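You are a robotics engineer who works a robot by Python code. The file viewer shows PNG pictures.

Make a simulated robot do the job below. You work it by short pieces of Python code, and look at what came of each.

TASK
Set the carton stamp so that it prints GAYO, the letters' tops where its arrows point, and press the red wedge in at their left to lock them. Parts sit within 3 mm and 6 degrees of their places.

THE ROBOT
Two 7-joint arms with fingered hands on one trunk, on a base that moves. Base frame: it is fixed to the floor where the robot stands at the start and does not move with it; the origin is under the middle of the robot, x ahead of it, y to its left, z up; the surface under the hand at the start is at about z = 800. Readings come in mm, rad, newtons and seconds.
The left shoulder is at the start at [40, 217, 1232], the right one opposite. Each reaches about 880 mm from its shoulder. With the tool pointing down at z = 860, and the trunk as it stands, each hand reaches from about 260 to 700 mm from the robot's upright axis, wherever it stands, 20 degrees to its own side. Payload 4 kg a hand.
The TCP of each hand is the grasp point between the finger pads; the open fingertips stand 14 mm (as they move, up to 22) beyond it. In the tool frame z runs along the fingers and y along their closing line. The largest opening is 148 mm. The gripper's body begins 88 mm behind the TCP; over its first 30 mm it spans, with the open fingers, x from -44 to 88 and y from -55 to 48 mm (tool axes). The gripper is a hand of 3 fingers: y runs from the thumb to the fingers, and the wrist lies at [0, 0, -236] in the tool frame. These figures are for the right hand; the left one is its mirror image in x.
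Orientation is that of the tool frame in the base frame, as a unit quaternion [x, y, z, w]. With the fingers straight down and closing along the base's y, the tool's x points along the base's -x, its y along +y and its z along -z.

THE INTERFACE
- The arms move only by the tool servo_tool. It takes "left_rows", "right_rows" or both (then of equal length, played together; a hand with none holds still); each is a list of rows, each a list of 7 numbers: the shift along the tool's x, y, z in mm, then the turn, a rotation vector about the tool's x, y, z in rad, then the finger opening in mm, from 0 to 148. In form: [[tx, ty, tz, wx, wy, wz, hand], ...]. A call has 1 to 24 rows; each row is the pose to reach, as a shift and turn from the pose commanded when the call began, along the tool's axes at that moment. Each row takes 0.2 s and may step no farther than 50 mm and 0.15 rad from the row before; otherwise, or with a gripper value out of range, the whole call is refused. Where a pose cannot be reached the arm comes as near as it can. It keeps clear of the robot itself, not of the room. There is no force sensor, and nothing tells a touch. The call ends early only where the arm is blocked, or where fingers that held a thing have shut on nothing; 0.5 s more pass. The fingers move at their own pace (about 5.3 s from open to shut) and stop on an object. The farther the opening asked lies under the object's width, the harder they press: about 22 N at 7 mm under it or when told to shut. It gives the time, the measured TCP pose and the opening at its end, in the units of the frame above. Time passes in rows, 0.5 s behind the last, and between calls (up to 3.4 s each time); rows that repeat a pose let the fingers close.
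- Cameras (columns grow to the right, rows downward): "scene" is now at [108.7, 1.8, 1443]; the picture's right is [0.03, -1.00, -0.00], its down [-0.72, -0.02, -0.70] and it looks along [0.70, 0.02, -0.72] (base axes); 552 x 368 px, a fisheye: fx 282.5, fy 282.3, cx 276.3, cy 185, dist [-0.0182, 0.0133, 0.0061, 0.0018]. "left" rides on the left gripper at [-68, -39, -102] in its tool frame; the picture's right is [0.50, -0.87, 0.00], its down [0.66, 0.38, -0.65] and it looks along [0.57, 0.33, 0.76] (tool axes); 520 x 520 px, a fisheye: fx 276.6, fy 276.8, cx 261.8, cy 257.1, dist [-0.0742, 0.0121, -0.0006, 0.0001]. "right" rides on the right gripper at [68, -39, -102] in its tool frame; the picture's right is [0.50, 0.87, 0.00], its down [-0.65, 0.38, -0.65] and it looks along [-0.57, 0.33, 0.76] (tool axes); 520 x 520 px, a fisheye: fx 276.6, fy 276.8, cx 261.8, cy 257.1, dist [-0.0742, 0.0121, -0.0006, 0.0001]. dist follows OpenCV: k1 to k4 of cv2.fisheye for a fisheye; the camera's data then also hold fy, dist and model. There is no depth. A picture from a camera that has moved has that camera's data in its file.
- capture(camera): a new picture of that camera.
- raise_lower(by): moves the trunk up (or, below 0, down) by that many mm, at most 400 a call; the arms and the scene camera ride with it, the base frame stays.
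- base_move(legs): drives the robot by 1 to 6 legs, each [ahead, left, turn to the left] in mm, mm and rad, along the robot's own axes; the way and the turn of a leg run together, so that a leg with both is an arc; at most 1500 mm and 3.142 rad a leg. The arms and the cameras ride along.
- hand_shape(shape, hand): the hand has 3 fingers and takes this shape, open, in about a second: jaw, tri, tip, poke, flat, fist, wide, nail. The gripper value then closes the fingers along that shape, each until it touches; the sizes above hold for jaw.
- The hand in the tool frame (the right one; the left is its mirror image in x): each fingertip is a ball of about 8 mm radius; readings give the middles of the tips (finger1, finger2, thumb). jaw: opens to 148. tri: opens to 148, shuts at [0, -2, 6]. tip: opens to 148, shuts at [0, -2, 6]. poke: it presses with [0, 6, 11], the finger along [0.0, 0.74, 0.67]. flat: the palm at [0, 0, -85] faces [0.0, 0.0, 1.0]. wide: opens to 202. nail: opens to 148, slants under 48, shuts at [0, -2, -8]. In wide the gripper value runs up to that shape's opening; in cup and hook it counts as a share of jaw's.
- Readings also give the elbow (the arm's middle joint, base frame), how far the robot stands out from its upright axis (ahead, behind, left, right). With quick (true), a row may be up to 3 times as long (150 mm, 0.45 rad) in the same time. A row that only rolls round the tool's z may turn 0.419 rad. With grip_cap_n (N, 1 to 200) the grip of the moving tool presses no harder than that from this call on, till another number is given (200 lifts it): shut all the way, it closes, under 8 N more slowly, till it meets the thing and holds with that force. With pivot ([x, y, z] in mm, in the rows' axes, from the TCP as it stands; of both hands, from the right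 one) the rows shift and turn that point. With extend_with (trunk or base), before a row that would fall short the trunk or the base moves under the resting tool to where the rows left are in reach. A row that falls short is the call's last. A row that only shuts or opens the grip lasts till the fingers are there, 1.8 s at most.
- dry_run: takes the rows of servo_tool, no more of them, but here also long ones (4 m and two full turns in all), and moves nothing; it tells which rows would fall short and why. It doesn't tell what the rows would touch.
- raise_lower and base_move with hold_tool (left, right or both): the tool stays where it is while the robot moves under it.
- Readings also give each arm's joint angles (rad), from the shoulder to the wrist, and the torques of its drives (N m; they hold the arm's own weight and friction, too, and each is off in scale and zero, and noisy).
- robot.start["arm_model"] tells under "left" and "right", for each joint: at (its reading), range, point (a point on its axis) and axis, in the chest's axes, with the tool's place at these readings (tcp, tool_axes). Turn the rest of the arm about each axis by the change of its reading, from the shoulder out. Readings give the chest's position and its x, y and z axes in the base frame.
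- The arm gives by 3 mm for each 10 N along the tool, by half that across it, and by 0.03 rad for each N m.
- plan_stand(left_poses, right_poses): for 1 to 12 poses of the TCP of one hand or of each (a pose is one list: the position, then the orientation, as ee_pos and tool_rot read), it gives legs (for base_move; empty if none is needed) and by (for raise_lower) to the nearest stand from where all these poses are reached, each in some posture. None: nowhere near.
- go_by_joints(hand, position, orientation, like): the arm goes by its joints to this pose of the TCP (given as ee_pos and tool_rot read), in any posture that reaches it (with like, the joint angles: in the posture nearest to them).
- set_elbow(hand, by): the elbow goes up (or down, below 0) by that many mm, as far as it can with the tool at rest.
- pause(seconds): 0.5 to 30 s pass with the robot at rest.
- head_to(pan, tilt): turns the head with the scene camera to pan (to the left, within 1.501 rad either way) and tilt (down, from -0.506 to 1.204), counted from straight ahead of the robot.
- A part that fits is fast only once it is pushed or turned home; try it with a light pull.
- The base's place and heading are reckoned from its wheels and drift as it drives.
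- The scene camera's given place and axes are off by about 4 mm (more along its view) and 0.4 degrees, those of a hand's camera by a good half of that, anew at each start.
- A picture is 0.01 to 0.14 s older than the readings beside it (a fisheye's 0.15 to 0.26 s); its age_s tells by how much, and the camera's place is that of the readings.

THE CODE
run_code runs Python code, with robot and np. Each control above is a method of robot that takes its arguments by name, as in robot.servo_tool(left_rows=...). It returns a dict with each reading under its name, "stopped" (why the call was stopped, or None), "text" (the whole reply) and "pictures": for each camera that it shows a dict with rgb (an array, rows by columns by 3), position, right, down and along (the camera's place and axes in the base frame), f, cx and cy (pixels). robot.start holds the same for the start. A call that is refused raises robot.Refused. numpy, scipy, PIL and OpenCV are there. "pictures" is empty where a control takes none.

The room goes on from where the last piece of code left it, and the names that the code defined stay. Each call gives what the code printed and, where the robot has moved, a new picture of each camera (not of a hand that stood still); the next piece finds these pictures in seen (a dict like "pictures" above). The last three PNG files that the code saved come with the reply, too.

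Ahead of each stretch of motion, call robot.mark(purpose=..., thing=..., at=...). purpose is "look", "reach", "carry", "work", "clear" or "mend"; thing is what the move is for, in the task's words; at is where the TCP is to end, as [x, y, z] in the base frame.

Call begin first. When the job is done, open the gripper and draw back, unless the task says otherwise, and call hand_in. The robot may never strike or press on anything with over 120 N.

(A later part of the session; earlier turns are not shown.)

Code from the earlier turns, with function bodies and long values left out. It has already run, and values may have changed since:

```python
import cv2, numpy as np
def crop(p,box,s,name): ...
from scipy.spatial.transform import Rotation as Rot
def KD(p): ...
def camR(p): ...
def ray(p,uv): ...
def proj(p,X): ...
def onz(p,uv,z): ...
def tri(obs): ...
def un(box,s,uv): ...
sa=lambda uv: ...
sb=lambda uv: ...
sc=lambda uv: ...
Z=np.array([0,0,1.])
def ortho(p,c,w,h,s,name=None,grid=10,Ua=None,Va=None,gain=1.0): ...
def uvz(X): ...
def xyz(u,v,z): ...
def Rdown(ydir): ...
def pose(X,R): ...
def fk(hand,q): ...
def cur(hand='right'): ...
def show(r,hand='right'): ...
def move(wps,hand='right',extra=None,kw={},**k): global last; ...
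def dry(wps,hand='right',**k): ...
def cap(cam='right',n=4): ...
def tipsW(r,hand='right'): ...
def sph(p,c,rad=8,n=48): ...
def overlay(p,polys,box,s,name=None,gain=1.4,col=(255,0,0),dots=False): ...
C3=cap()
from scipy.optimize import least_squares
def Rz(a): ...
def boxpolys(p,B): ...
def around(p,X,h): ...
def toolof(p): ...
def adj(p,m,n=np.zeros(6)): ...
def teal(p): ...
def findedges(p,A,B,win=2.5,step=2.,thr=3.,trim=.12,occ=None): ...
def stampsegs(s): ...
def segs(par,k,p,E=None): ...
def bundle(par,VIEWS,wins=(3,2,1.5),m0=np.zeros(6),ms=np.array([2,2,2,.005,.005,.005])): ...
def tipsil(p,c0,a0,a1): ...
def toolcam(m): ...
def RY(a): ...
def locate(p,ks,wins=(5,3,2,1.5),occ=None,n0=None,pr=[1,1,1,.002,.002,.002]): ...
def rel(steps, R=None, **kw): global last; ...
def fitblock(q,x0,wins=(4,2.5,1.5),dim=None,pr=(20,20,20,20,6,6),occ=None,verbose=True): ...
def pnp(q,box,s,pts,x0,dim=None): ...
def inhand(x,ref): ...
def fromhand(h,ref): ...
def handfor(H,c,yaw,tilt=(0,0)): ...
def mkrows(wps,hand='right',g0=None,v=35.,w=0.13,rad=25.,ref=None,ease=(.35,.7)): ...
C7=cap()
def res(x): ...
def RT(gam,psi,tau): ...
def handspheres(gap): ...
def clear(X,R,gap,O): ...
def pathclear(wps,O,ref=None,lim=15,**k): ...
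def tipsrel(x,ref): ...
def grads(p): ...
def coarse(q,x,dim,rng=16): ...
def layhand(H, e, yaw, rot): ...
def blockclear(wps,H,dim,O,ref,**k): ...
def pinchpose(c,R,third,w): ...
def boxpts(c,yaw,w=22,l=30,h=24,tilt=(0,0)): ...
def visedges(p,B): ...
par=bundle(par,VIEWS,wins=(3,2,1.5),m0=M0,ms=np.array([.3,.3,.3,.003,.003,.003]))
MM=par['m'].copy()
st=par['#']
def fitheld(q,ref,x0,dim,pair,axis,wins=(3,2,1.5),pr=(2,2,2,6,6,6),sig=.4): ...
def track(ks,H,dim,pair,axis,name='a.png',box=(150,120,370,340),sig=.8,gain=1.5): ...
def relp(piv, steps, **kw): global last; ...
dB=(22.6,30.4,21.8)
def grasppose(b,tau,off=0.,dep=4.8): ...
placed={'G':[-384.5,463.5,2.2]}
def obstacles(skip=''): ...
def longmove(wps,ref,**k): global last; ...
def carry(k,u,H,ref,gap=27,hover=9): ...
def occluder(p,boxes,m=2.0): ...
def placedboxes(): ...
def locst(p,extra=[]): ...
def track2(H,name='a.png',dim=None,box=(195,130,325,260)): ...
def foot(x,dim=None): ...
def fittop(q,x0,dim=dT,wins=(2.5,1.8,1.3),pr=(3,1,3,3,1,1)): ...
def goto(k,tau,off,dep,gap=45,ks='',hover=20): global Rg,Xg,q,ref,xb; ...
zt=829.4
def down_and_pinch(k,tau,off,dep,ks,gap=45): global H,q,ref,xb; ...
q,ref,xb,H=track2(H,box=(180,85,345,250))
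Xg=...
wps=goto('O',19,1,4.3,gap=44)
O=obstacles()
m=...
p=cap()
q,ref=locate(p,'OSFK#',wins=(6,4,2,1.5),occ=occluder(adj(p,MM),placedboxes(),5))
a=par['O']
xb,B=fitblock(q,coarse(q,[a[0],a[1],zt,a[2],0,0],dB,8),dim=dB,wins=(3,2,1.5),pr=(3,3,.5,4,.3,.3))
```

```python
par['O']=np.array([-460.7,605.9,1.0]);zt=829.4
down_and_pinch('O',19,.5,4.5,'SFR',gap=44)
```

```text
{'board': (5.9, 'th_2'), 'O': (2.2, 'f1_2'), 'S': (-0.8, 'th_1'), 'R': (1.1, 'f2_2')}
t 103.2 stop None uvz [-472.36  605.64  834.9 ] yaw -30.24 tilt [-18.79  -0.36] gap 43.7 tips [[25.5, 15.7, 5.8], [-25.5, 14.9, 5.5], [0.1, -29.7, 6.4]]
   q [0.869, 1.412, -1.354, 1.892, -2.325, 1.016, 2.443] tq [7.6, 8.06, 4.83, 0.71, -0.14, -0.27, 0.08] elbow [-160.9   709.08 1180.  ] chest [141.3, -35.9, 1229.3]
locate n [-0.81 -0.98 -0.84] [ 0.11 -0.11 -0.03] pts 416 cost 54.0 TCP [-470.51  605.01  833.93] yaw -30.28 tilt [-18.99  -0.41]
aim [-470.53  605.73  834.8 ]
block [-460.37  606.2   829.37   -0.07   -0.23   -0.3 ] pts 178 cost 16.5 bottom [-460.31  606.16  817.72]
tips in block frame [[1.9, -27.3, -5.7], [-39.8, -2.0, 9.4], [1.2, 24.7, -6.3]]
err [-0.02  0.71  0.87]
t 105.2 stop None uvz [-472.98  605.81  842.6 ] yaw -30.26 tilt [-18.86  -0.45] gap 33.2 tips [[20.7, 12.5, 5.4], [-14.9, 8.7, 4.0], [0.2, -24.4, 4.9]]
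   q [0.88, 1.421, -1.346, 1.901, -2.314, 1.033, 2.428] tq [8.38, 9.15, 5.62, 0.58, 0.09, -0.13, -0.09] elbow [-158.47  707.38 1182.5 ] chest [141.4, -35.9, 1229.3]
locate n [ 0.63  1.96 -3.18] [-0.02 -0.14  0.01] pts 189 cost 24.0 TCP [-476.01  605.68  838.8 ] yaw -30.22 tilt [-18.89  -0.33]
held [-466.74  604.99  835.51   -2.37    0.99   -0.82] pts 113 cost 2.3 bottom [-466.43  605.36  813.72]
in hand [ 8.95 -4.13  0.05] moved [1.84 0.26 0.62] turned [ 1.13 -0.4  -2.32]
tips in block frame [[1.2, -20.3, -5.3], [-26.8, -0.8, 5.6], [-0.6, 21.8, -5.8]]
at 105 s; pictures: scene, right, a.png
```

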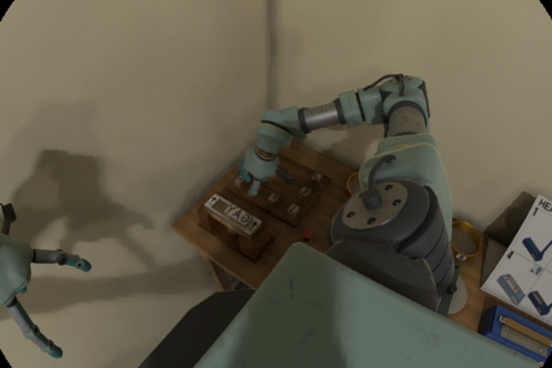

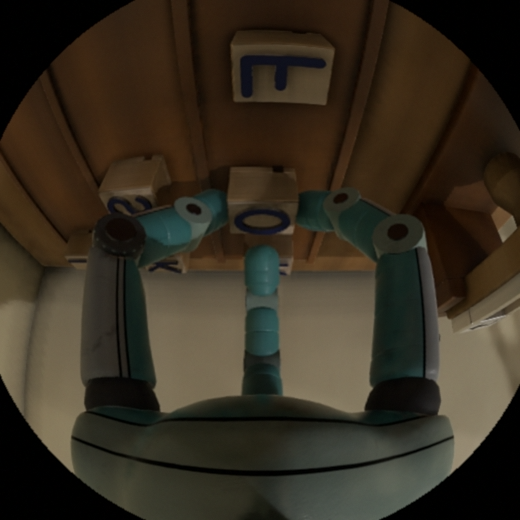

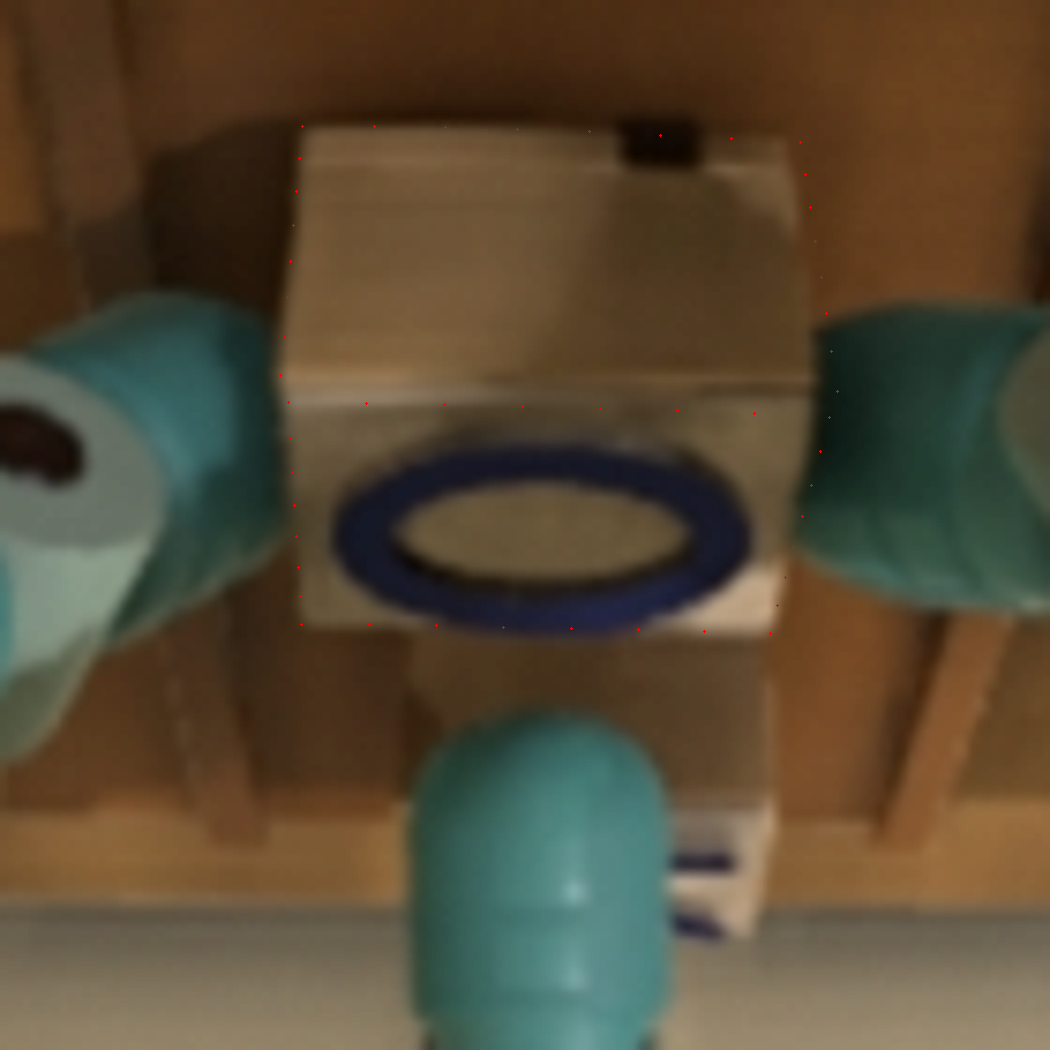

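```python
x=pnp(q,(190,150),7.5,{2:(285,404),1:(812,398),0:(773,635),3:(302,628),6:(301,128),5:(790,137)},xb,dim=dB);H=inhand(x,ref)
def minclear(wps,O,ref,skip=(),**k):
    return min(min((v[0],a,v[1]) for a,v in clear(ref[0]+ref[1]@w[:3],ref[1]@Rot.from_rotvec(w[3:6]).as_matrix(),w[6],O).items() if a not in skip) for w in mkrows(wps,ref=ref,v=3,w=.03,**k))
Xt,Rt=handfor(H,[-457,st[1],st[2]+21.8+8],0);O=obstacles('O')
wps=[(ref[0]+50*Z,ref[1],27),(xyz(-470,565,932),Rt,27),(Xt+xyz(-1,0,17),Rt,27),(Xt,Rt,27)]
m=minclear(wps,O,ref,rad=20);print(m);blockclear(wps,H,dB,O,ref,rad=20);assert m[0]>4
kw=dict(ref=ref,v=19,rad=20,ease=(.25,.5,.8));d=robot.dry_run(right_rows=mkrows(wps,**kw))['text'];print(d[:200]);assert d.startswith('every')
robot.mark(purpose='carry',thing='letter O',at=(Xt+xyz(7,0,-14)).tolist())
r=move(wps,**kw);print('aim',uvz(Xt))
q,ref,xb,H=track2(H)
```

```text
pnp [-467.12  605.21  834.9    -0.4     0.62    1.09] 1.883072517636358
(4.6, 'R', 'f2_2')
load {'table': 16.5, 'board': 4.3, 'stamp': 8.0, 'cradle': 19.5, 'Y': 6.7}
every row is in reach
right fingertips at the last pose, as now bent (base frame): [[625.0, 113.0, 916.0], [657.0, 123.0, 925.0], [659.0, 88.0, 915.0]]
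t 108.7 stop None uvz [-463.36  465.92  923.4 ] yaw -29.98 tilt [-18.04  -1.07] gap 33.2 tips [[21.6, 12.4, 4.9], [-14.9, 8.7, 4.0], [0.2, -23.9, 6.0]]
   q [1.103, 1.262, -1.332, 2.297, -2.557, 1.587, 2.665] tq [9.02, 4.18, 5.04, 0.79, -0.18, -0.27, 0.02] elbow [-215.9   690.49 1173.9 ] chest [141.3, -35.6, 1229.4]
aim [-465.97  463.89  920.07]
locate n [-0.76  0.52 -2.94] [ 0.06 -0.03  0.23] pts 307 cost 52.8 TCP [-463.23  464.18  919.44] yaw -29.69 tilt [-18.06  -1.05]
locate n [-0.76  0.52 -2.94] [ 0.06 -0.03  0.23] pts 307 cost 52.8 TCP [-463.23  464.18  919.44] yaw -29.69 tilt [-18.06  -1.05]
locate n [-1.26  0.88  0.48] [-0.06  0.09  0.13] pts 206 cost 8.0 TCP [-463.03  463.71  922.54] yaw -29.77 tilt [-17.9   -1.05]
HELD [-453.98  463.67  917.71   -0.66    2.62    0.15] pts 137 cost 4.7 foot rel slot [-454.03    1.24    9.39]
moved [ 0.17 -0.58  1.01] turned [ 2.62  0.12 -0.71]
tips in block frame [[2.2, -21.4, -2.5], [-26.7, -0.6, 6.4], [-0.2, 20.6, -5.8]]
at 109 s; pictures: scene, right, a.png
```

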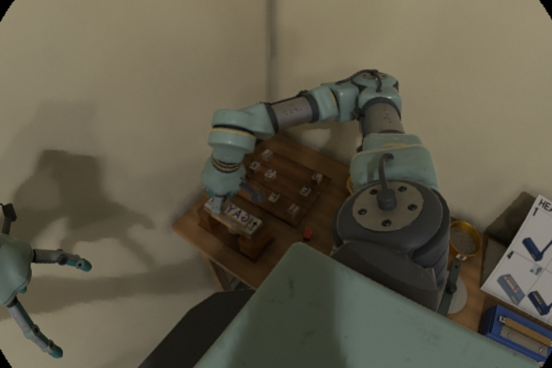

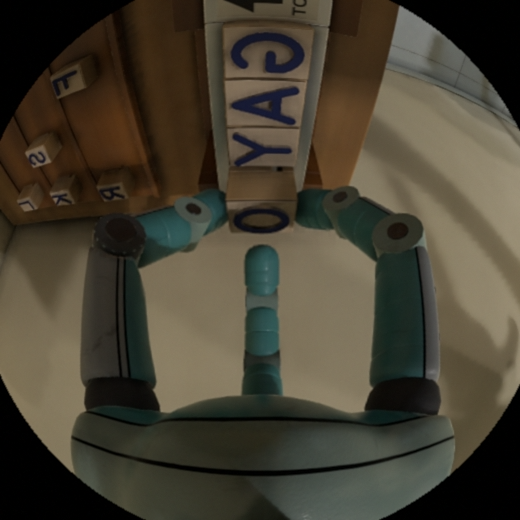

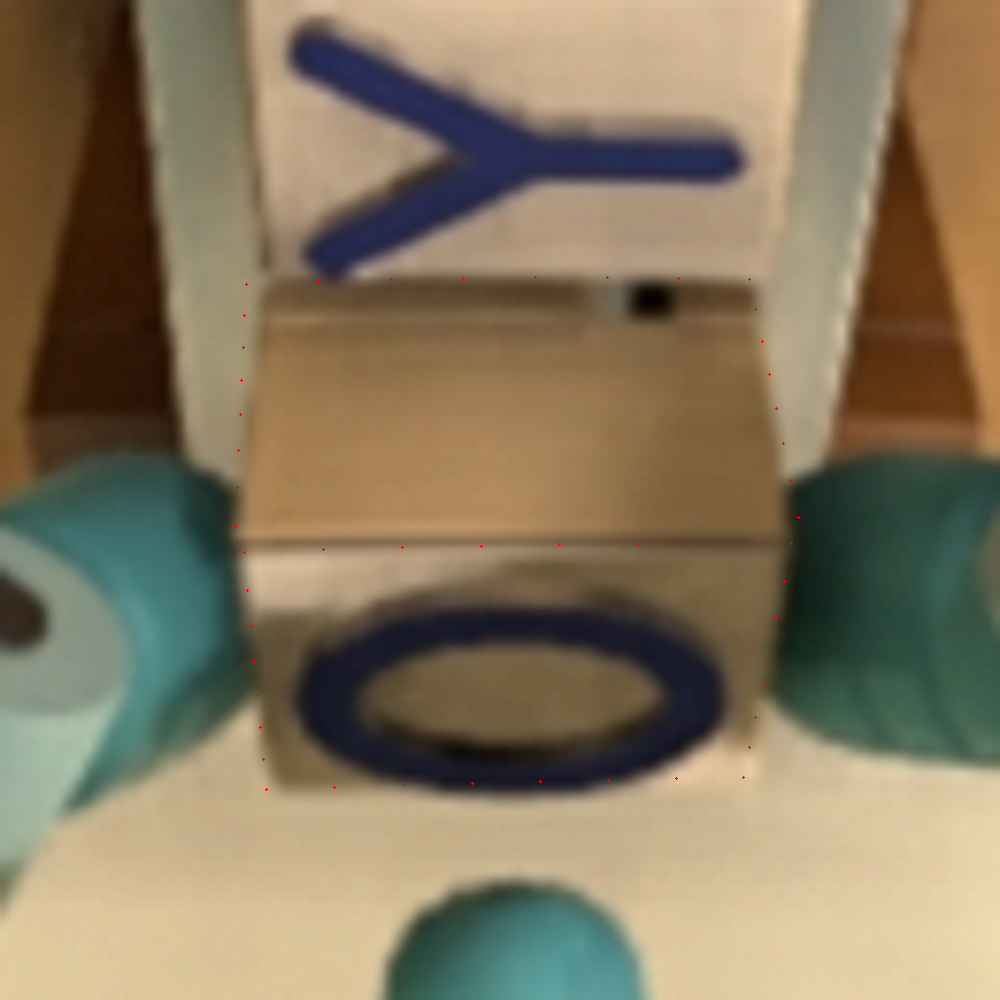

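```python
x=pnp(q,(195,130),1000/130,{2:(246,551),1:(780,553),0:(757,784),3:(275,787),6:(263,285),5:(758,289)},xb,dim=dB)
x2,B=fitheld(q,ref,x,dB,(0,2),1,wins=(1.1,),sig=3);tipsrel(x2,ref);H=inhand((x+x2)/2,ref)
Xt,Rt=handfor(H,[-455,st[1],st[2]+21.8+1.8],0)
r=move([(Xt+3*Z,Rt,27),(Xt,Rt,27)],ref=ref,v=2.5,w=.04,rad=1);print('aim',uvz(Xt))
Hp=H;q,ref,xb,H=track2(H);print(fromhand(Hp,ref),foot(fromhand(Hp,ref))-[0,st[1],st[2]])
```

```text
pnp [-455.16  463.57  916.96    1.62   -0.49    0.4 ] 1.0695898949243865
held [-455.2   463.76  916.92    1.66   -0.43    0.95] pts 95 cost 1.0 bottom [-455.56  463.6   895.13]
tips in block frame [[2.6, -21.4, -2.8], [-25.6, 0.1, 6.8], [1.9, 20.7, -3.9]]
t 109.9 stop None uvz [-463.84  463.49  917.8 ] yaw -31.38 tilt [-17.15  -0.14] gap 33.2 tips [[21.6, 12.4, 4.9], [-14.9, 8.7, 4.0], [0.2, -23.9, 6.0]]
   q [1.1, 1.243, -1.339, 2.286, -2.576, 1.614, 2.69] tq [9.15, 3.94, 5.0, 0.9, -0.17, -0.19, 0.1] elbow [-222.7   684.18 1172.1 ] chest [141.2, -35.4, 1229.4]
aim [-462.92  463.66  915.66]
locate n [-1.02  0.77  0.2 ] [0.03 0.01 0.02] pts 319 cost 47.2 TCP [-463.34  463.3   916.78] yaw -31.28 tilt [-17.26  -0.21]
locate n [-1.02  0.77  0.2 ] [0.03 0.01 0.02] pts 319 cost 47.2 TCP [-463.34  463.3   916.78] yaw -31.28 tilt [-17.26  -0.21]
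locate n [-1.05  0.73  0.28] [-0.09  0.1   0.03] pts 199 cost 7.6 TCP [-463.1   463.28  916.58] yaw -31.26 tilt [-17.12  -0.22]
HELD [-455.69  462.71  910.39   -0.51    2.75   -0.21] pts 91 cost 3.6 foot rel slot [-455.61    0.33    2.07]
moved [-0.09  0.43  0.83] turned [ 2.87 -0.04 -0.48]
tips in block frame [[3.2, -21.1, -1.1], [-25.0, 0.6, 7.6], [2.2, 21.0, -4.3]]
[-455.16  463.04  911.1    -0.04   -0.12   -0.16] [-455.1    -0.43    2.75]
at 110 s; pictures: scene, right, a.png
```

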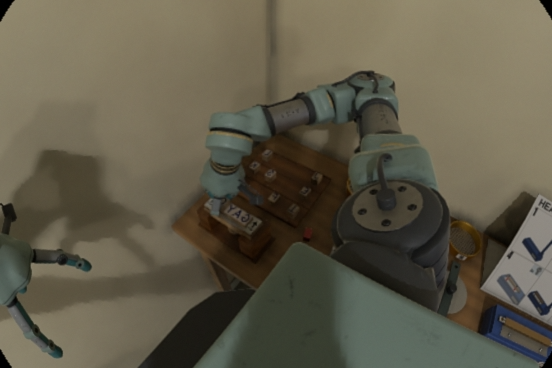

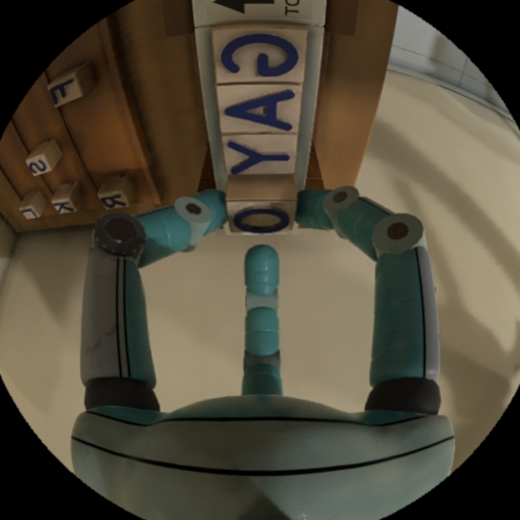

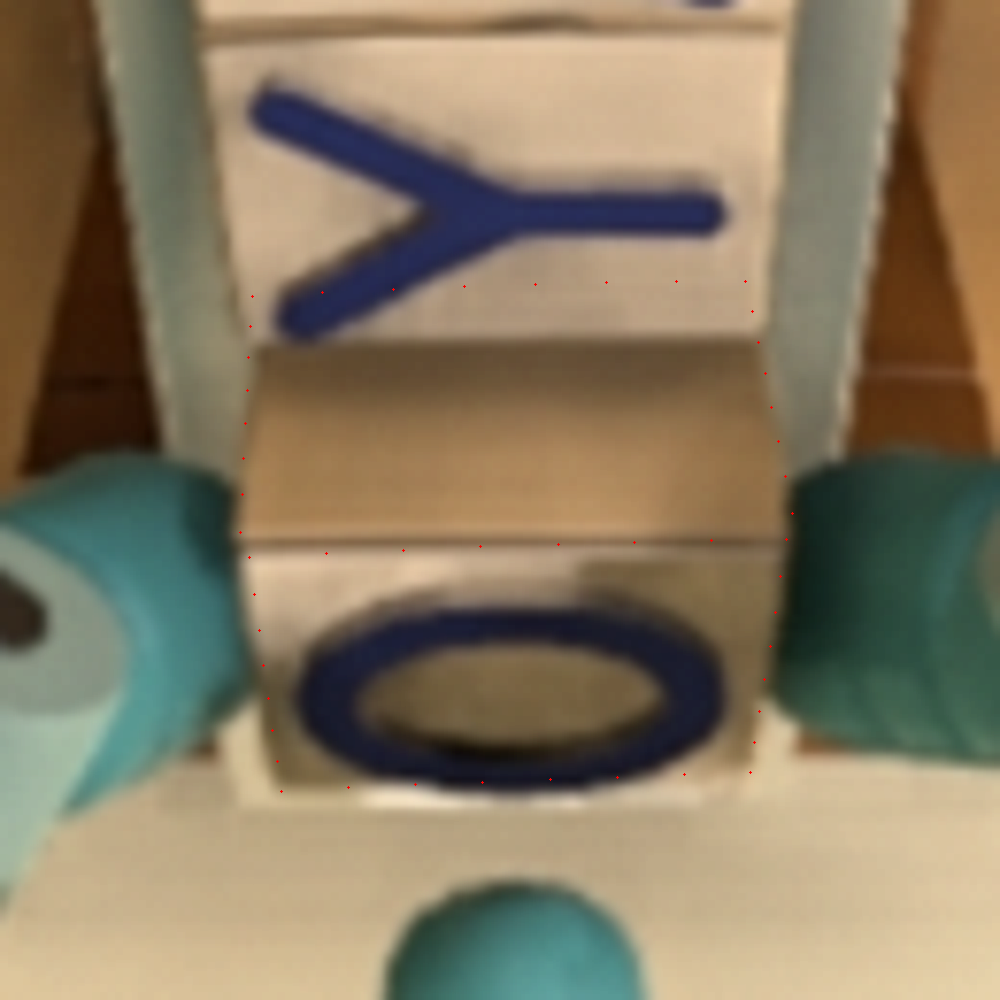

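```python
H=Hp;xb=fromhand(H,ref)
r=relp(foot(xb),[(0,.4,-1.0,0,0,0,27),(0,.4,-3,0,0,0,27),(0,.4,-5.2,0,0,0,27),(1.5,.3,-6.6,0,0,0,27),(3.8,.3,-7.2,0,0,0,27),(6,.3,-7.2,0,0,0,27)])
q,ref,xb,_=track2(H,box=(180,85,345,250));print(fromhand(H,ref))
```

```text
t 111.3 stop None uvz [-458.63  466.34  909.7 ] yaw -31.42 tilt [-17.38  -0.23] gap 33.2 tips [[21.6, 12.4, 4.9], [-14.9, 8.7, 4.0], [-0.3, -23.3, 4.9]]
   q [1.073, 1.25, -1.342, 2.293, -2.595, 1.592, 2.705] tq [8.31, 5.77, 3.87, 1.68, 0.33, 0.28, 0.13] elbow [-216.83  686.27 1171.4 ] chest [141.2, -33.6, 1230.2]
locate n [-1.38  1.   -1.31] [0.05 0.02 0.04] pts 255 cost 23.6 TCP [-459.78  463.89  909.26] yaw -31.34 tilt [-17.41  -0.2 ]
locate n [-1.38  1.   -1.31] [0.05 0.02 0.04] pts 255 cost 23.6 TCP [-459.78  463.89  909.26] yaw -31.34 tilt [-17.41  -0.2 ]
locate n [-1.67  0.59 -1.26] [-0.08  0.1   0.06] pts 174 cost 8.9 TCP [-459.08  463.86  909.03] yaw -31.30 tilt [-17.27  -0.2 ]
HELD [-449.85  463.7   904.12   -0.3    -0.39    2.69] pts 60 cost 1.3 foot rel slot [-450.87    0.13   -4.2 ]
moved [ 0.88 -0.61 -0.97] turned [-0.29  2.69 -0.24]
tips in block frame [[1.5, -21.4, -3.5], [-27.1, -0.1, 5.0], [0.2, 20.5, -3.1]]
[-451.16  463.62  903.52   -0.06   -0.11   -0.  ]
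at 111 s; pictures: scene, right, a.png
```

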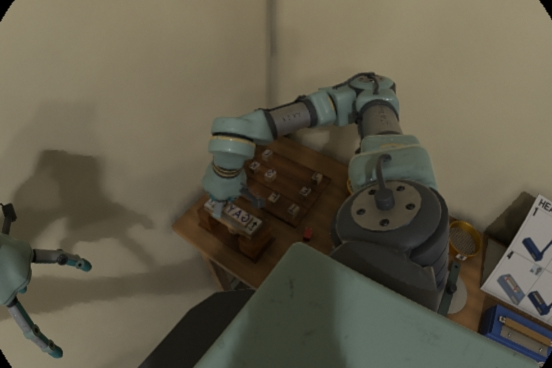

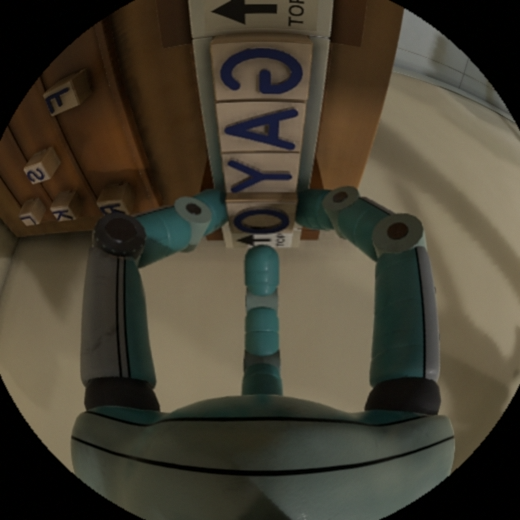

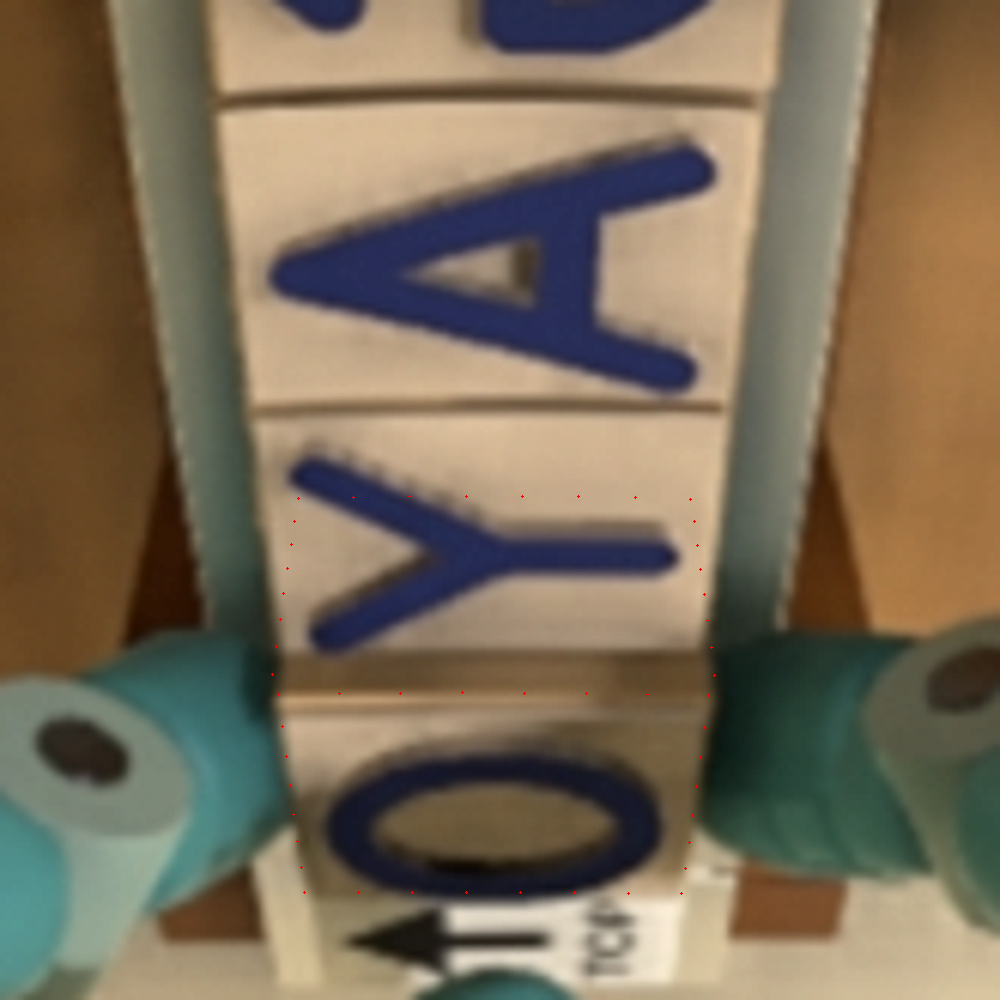

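```python
robot.mark(purpose='clear',thing='letter O',at=(ref[0]+22*Z).tolist())
r=rel([(0,0,0,0,44),(0,0,3,0,44),(0,0,12,0,44)],R=ref[1])
placed['O']=[-450.4,463.6,0]
p=cap();q,ref=locst(p)
ortho(q,xyz(-430,st[1],st[2]+12),150,64,7,'a.png',10,gain=1.7);print(uvz(q['position']))
q7=adj(C7,MM,par['n4']);q3=adj(C3,MM,par['n2'])
overlay(q7,[],(290,228,335,273),14,'b.png',gain=1.8)
for a,b in [((330,240),(691,657)),((225,148),(790,622)),((275,355),(672,612))]:
    X,e=tri([(q3,un((475,145),8,a)),(q7,un((130,100),4,b))]);print(uvz(X),e)
```

```text
t 113.0 stop None uvz [-457.05  464.64  921.4 ] yaw -31.16 tilt [-17.22  -0.26] gap 44.1 tips [[26.0, 14.6, 6.6], [-25.4, 15.3, 6.1], [-0.1, -30.6, 6.0]]
   q [1.094, 1.257, -1.328, 2.309, -2.576, 1.621, 2.691] tq [9.8, 4.4, 5.19, 0.48, 0.03, -0.05, 0.0] elbow [-218.05  689.2  1172.8 ] chest [140.8, -34.1, 1230.2]
locate n [-0.64  0.48 -2.96] [-0.22  0.15  0.07] pts 371 cost 56.4 TCP [-456.87  463.95  917.34] yaw -31.19 tilt [-17.06  -0.12]
locate n [-1.21 -0.33 -2.99] [-0.08  0.06  0.07] pts 251 cost 14.7 TCP [-456.1   463.96  917.62] yaw -31.22 tilt [-17.23  -0.12]
[-353.01  463.68  990.49]
[-249.71  550.95  818.43] [1.36, 1.36]
[-259.49  578.84  818.29] [0.8, 0.8]
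[-266.25  545.69  817.98] [1.15, 1.15]
at 113 s; pictures: scene, right, a.png, b.png
```

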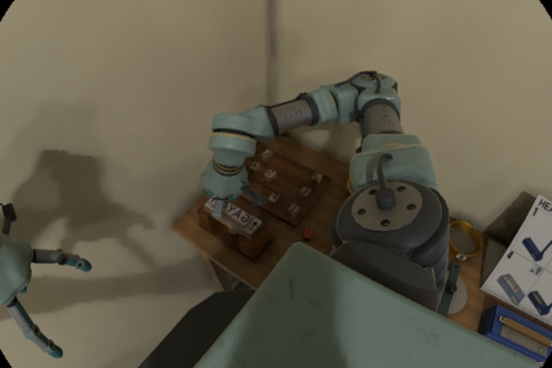

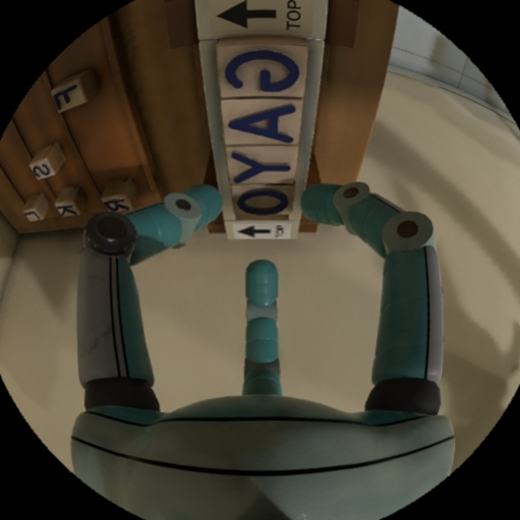

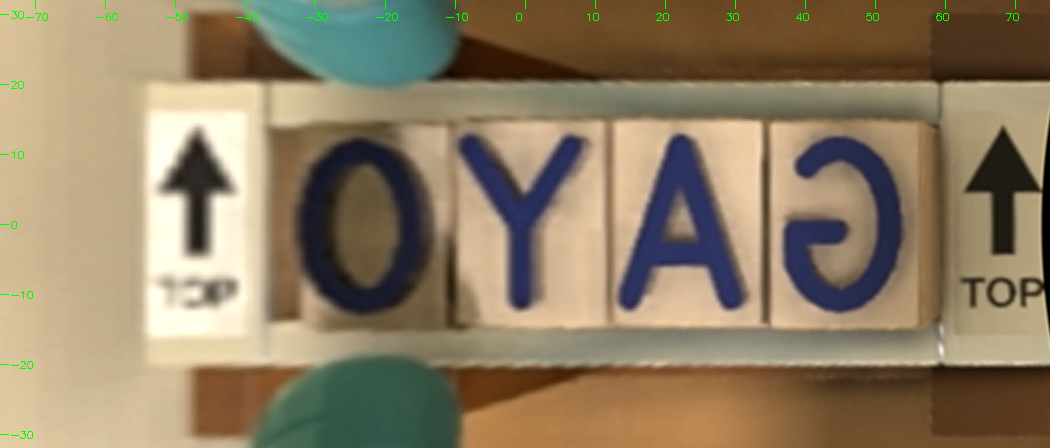

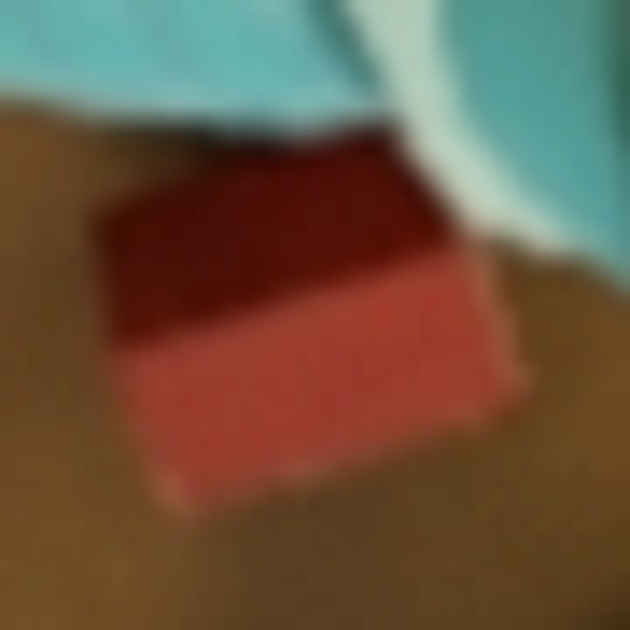

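```python
placed['O']=[-451,463.6,0];Wd=np.array([-262.8,562.3,18.5]);O=obstacles();O['wedge']=([Wd[0],Wd[1],807],[8.5,15,11.3],Wd[2])
Xg,Rg=grasppose(Wd,0,-.5,4.3,zt=818.3);print(uvz(Xg),{a:v for a,v in clear(Xg,Rg,45,O).items() if v[0]<80})
wps=[(ref[0]+22*Z,ref[1],44),(xyz(-335,535,922),Rg,45),(Xg+50*Z,Rg,45),(Xg+22*Z,Rg,45)]
pathclear(wps,O,ref=ref,rad=16,lim=80);m=minclear(wps,O,ref,skip='OY',rad=16);print(m);assert m[0]>6
kw=dict(ref=ref,v=20,rad=16,ease=(.3,.6,.85));d=robot.dry_run(right_rows=mkrows(wps+[(Xg,Rg,45)],**kw))['text'];print(d[:300]);assert d.startswith('every')
robot.mark(purpose='reach',thing='red wedge',at=Xg.tolist())
r=move(wps,**kw);print('aim',uvz(Xg+22*Z))
p=cap();q,ref=locate(p,'#TFE',wins=(6,4,2,1.5),occ=occluder(adj(p,MM),placedboxes(),4))
dW=(17,29.6,22.2);xw,B=fitblock(q,coarse(q,[Wd[0],Wd[1],818.3,Wd[2],0,0],dW,8),dim=dW,wins=(3,2,1.5),pr=(3,3,1.5,4,.3,.3));tipsrel(xw,ref)
overlay(q,boxpolys(q,B),(205,130,315,240),9,'a.png',dots=True,gain=2);qW1=q
```

```text
Traceback (most recent call last):
  File "code77", line 3, in <module>
    Xg,Rg=grasppose(Wd,0,-.5,4.3,zt=818.3);print(uvz(Xg),{a:v for a,v in clear(Xg,Rg,45,O).items() if v[0]<80})
          ~~~~~~~~~^^^^^^^^^^^^^^^^^^^^^^^
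TypeError: grasppose() got an unexpected keyword argument 'zt'
at 113 s; pictures: none, as the robot has not moved
```

```python
Xg,Rg=grasppose(Wd,0,-.5,zt-818.3+4.3);print(uvz(Xg),{a:v for a,v in clear(Xg,Rg,45,O).items() if v[0]<80})
wps=[(ref[0]+22*Z,ref[1],44),(xyz(-335,535,922),Rg,45),(Xg+50*Z,Rg,45),(Xg+22*Z,Rg,45)]
pathclear(wps,O,ref=ref,rad=16,lim=80);m=minclear(wps,O,ref,skip=('O','Y'),rad=16);print(m);assert m[0]>6
kw=dict(ref=ref,v=20,rad=16,ease=(.3,.6,.85));d=robot.dry_run(right_rows=mkrows(wps+[(Xg,Rg,45)],**kw))['text'];print(d[:300]);assert d.startswith('every')
robot.mark(purpose='reach',thing='red wedge',at=Xg.tolist())
r=move(wps,**kw);print('aim',uvz(Xg+22*Z))
p=cap();q,ref=locate(p,'#TFE',wins=(6,4,2,1.5),occ=occluder(adj(p,MM),placedboxes(),4))
dW=(17,29.6,22.2);xw,B=fitblock(q,coarse(q,[Wd[0],Wd[1],818.3,Wd[2],0,0],dW,8),dim=dW,wins=(3,2,1.5),pr=(3,3,1.5,4,.3,.3));tipsrel(xw,ref)
overlay(q,boxpolys(q,B),(205,130,315,240),9,'a.png',dots=True,gain=2);qW1=q
```

```text
[-275.59  558.02  820.  ] {'table': (7.9, 'f1_2'), 'board': (6.5, 'f2_2'), 'stamp': (44.4, 'f2_0'), 'cradle': (22.0, 'f2_0'), 'post': (64.4, 'f1_0'), 'sieve': (34.5, 'th_1'), 'E': (65.7, 'th_1'), 'T': (25.5, 'f2_2'), 'F': (65.5, 'f2_1'), 'G': (63.3, 'f2_0'), 'A': (77.7, 'f2_0'), 'wedge': (2.6, 'f1_2')}
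{'table': (29.9, 'f1_2'), 'board': (21.5, 'f2_2'), 'stamp': (13.5, 'th_2'), 'cradle': (23.5, 'f2_0'), 'post': (64.4, 'f1_0'), 'sieve': (38.3, 'th_1'), 'E': (70.3, 'th_1'), 'T': (27.1, 'f2_2'), 'F': (71.2, 'f2_1'), 'G': (12.4, 'f1_2'), 'A': (14.6, 'f1_2'), 'Y': (5.5, 'f1_2'), 'O': (4.7, 'f1_2'), 'wedge': (12.3, 'f1_2')}
(12.3, 'wedge', 'f1_2')
every row is in reach
right fingertips at the last pose, as now bent (base frame): [[586.0, -105.0, 818.0], [624.0, -70.0, 818.0], [636.0, -120.0, 818.0]]
t 116.8 stop None uvz [-276.37  559.79  845.7 ] yaw -11.89 tilt [-0.19  0.13] gap 45.2 tips [[26.0, 14.6, 6.6], [-25.9, 15.0, 6.7], [0.4, -31.2, 6.2]]
   q [0.873, 1.641, -1.552, 2.353, -2.414, 1.26, 2.267] tq [3.29, 9.04, 3.56, 1.1, 0.15, -0.06, 0.0] elbow [ -91.23  712.71 1227.2 ] chest [140.7, -34.7, 1229.1]
aim [-275.59  558.02  842.  ]
locate n [-3.22 -0.29 -0.79] [ 0.    0.1  -0.06] pts 183 cost 27.3 TCP [-275.11  558.66  845.23] yaw -11.87 tilt [-0.29 -0.08]
block [-261.62  560.42  818.56   17.54   -0.04    0.06] pts 127 cost 5.3 bottom [-261.63  560.41  807.46]
tips in block frame [[2.0, -23.1, 20.0], [-43.4, 2.0, 20.1], [2.2, 29.4, 20.4]]
at 117 s; pictures: scene, right, a.png
```

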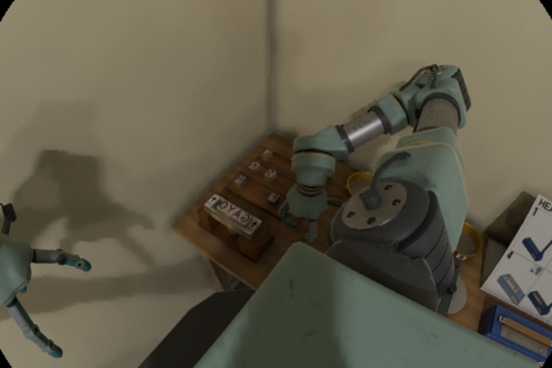

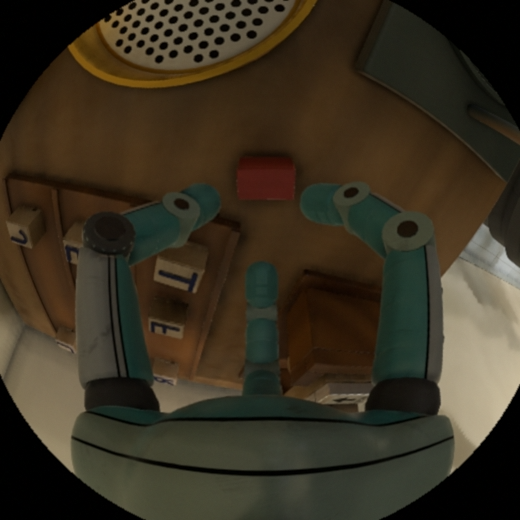

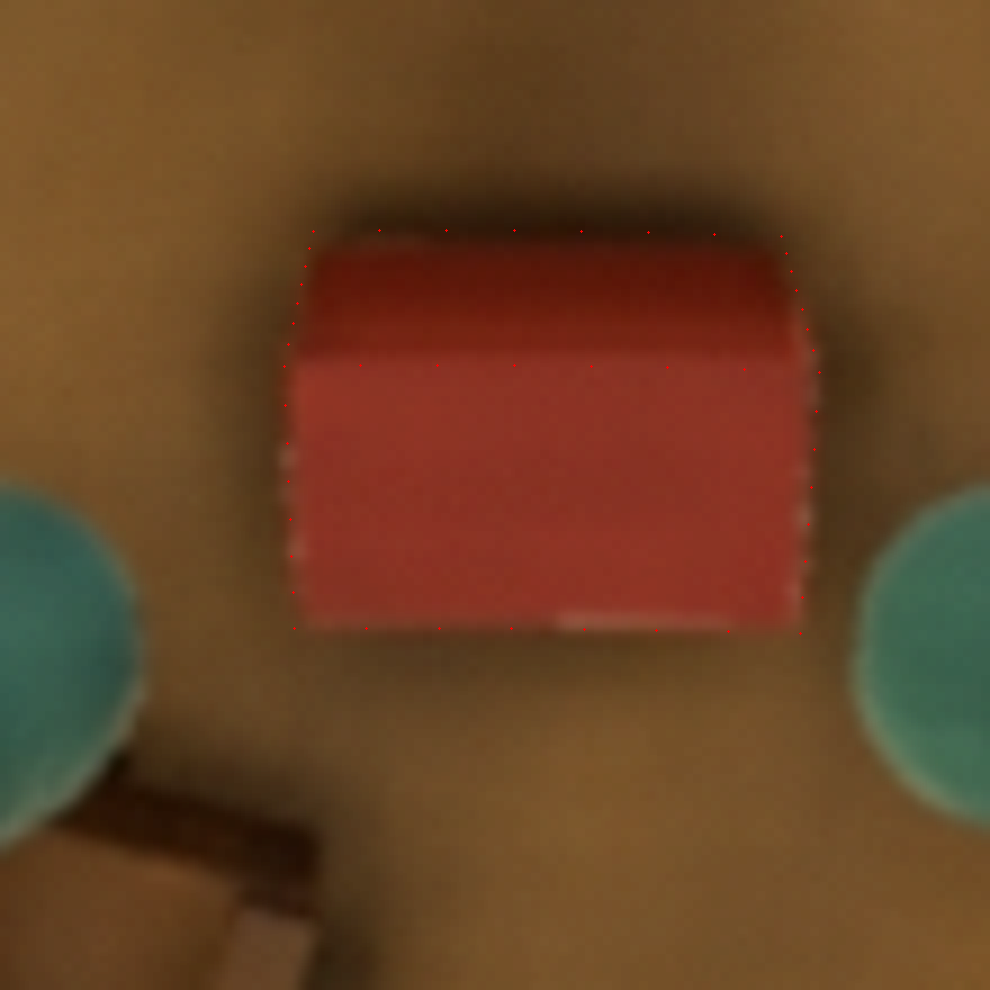

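```python
pts={2:(291,358),1:(813,360),0:(803,630),3:(299,628),6:(315,243),5:(784,243)};idx=list(pts);uvs=np.array([un((205,130),9,pts[i]) for i in idx])
f=lambda x:(proj(q,boxpts([x[0],x[1],796+x[5]],x[2],min(x[3],19.99),x[4],x[5])[idx])-uvs).ravel()
s=least_squares(f,[-261.6,560.4,18,17,29.6,22]);print(s.x,s.cost)
dW=(float(s.x[3]),float(s.x[4]),float(s.x[5]));xw=np.r_[s.x[:2],796+s.x[5],s.x[2],0,0]
assert 16<dW[0]<20 and 28<dW[1]<31 and 18<dW[2]<24
Xg,Rg=grasppose([xw[0],xw[1],xw[3]],0,-.7,zt-xw[2]+4.2)
r=move([(Xg+14*Z,Rg,45),(Xg,Rg,45)],ref=ref,v=6,w=.06,rad=3);print('aim',uvz(Xg))
p=cap();q,ref=locate(p,'TFE',wins=(6,4,2,1.5))
xw,B=fitblock(q,coarse(q,xw,dW,8),dim=dW,wins=(3,2,1.5),pr=(3,3,1.5,4,.3,.3));tipsrel(xw,ref)
overlay(q,boxpolys(q,B),(205,140,315,250),9,'a.png',dots=True,gain=2)
```

```text
[-262.77  559.82   18.06   17.95   29.85   19.3 ] 0.2979777427084012
t 118.6 stop None uvz [-277.13  555.33  816.6 ] yaw -11.78 tilt [0.16 0.45] gap 45.2 tips [[26.0, 14.6, 6.6], [-25.9, 15.0, 6.7], [0.4, -31.2, 6.2]]
   q [0.827, 1.578, -1.587, 2.304, -2.473, 1.215, 2.33] tq [4.52, 8.08, 3.42, 1.52, 0.0, -0.11, 0.09] elbow [-106.38  714.7  1212.4 ] chest [140.8, -34.6, 1229.1]
aim [-275.78  555.58  817.1 ]
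locate n [-2.12 -1.3  -0.22] [ 0.02 -0.03 -0.02] pts 197 cost 17.7 TCP [-275.04  555.5   817.01] yaw -11.75 tilt [0.11 0.3 ]
block [-261.76  560.42  816.48   18.08    0.06    0.09] pts 199 cost 6.3 bottom [-261.78  560.43  806.83]
tips in block frame [[1.2, -26.1, -6.1], [-44.0, -0.7, -6.3], [1.8, 26.3, -5.5]]
at 119 s; pictures: scene, right, a.png
```

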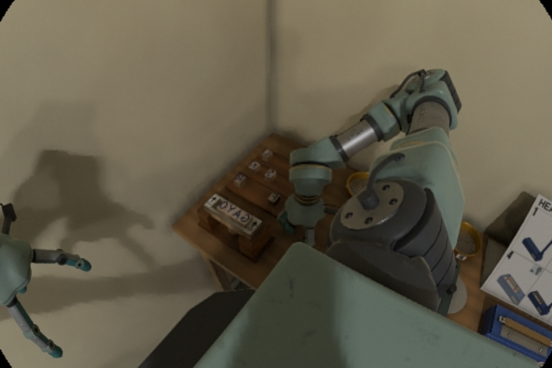

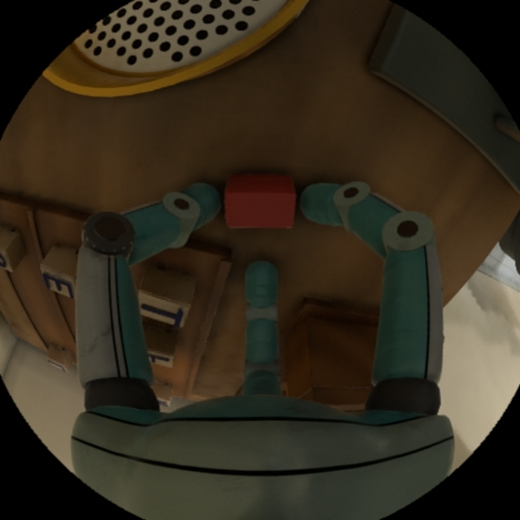

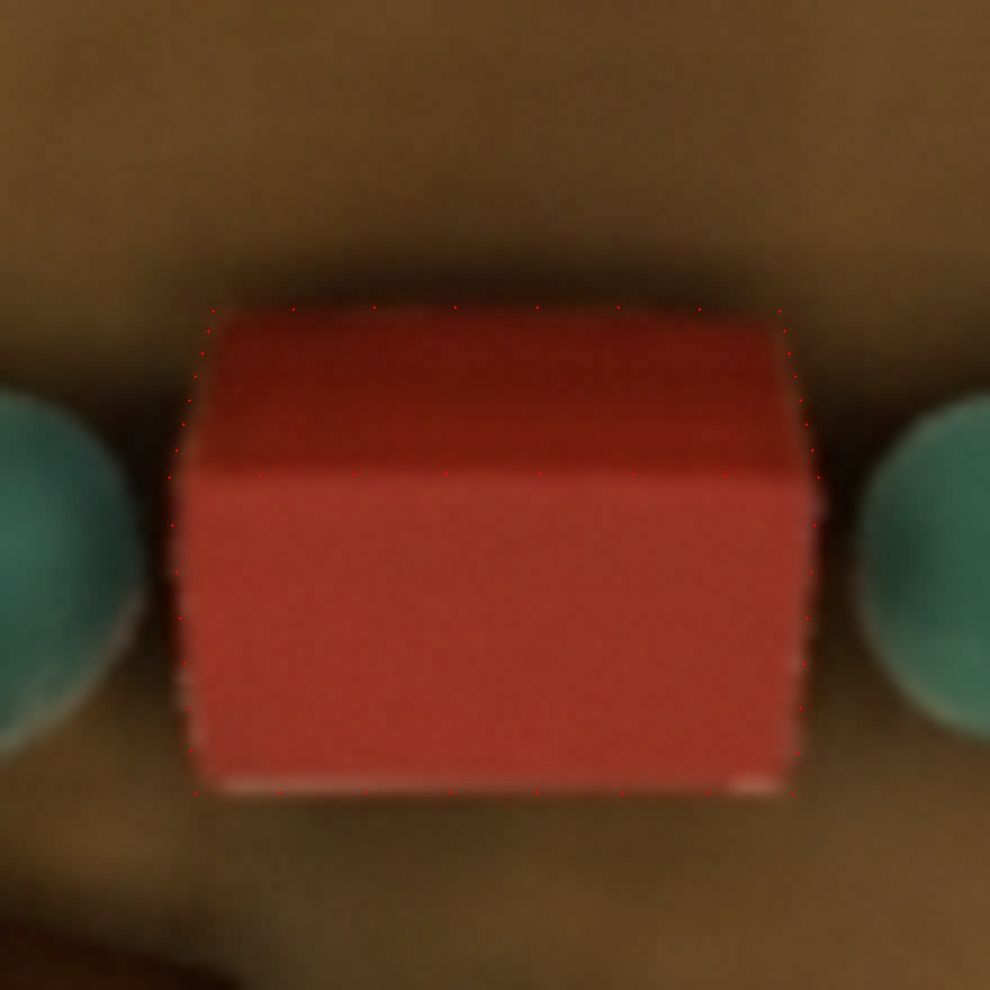

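```python
H=inhand(xw,ref)
r=rel([(0,0,1.8,0,40),(0,0,1.8,0,27),(0,0,1.8,0,27),(0,0,4,0,27),(0,0,9,0,27)],R=ref[1],grip_cap_n=4)
H=(H[0]+[-2,2,0],H[1]);q,ref,xw,H=track('TFE',H,dW,(0,2),1,'a.png',box=(200,150,320,270),sig=3)
```

```text
t 120.6 stop None uvz [-277.    554.81  826.3 ] yaw -11.78 tilt [0.16 0.45] gap 31.2 tips [[20.0, 12.9, 5.0], [-15.9, 8.6, 3.6], [-0.5, -24.1, 6.2]]
   q [0.838, 1.592, -1.571, 2.323, -2.461, 1.239, 2.316] tq [4.96, 9.11, 3.86, 1.39, 0.17, 0.02, -0.04] elbow [-106.47  713.79 1217.4 ] chest [140.7, -34.6, 1229.1]
locate n [-2.39 -0.76 -1.51] [-0.05  0.02  0.01] pts 180 cost 20.1 TCP [-274.68  554.66  824.95] yaw -11.65 tilt [0.17 0.28]
held [-263.43  558.03  822.56   15.95   -0.59    1.13] pts 155 cost 2.2 bottom [-263.81  557.83  803.27]
in hand [10.34 -5.55  2.43] moved [ 0.34 -0.04  1.85] turned [-0.29  1.24 -2.23]
tips in block frame [[0.1, -20.8, -2.7], [-29.8, -0.4, -1.9], [-0.9, 21.5, -3.6]]
at 121 s; pictures: scene, right, a.png
```

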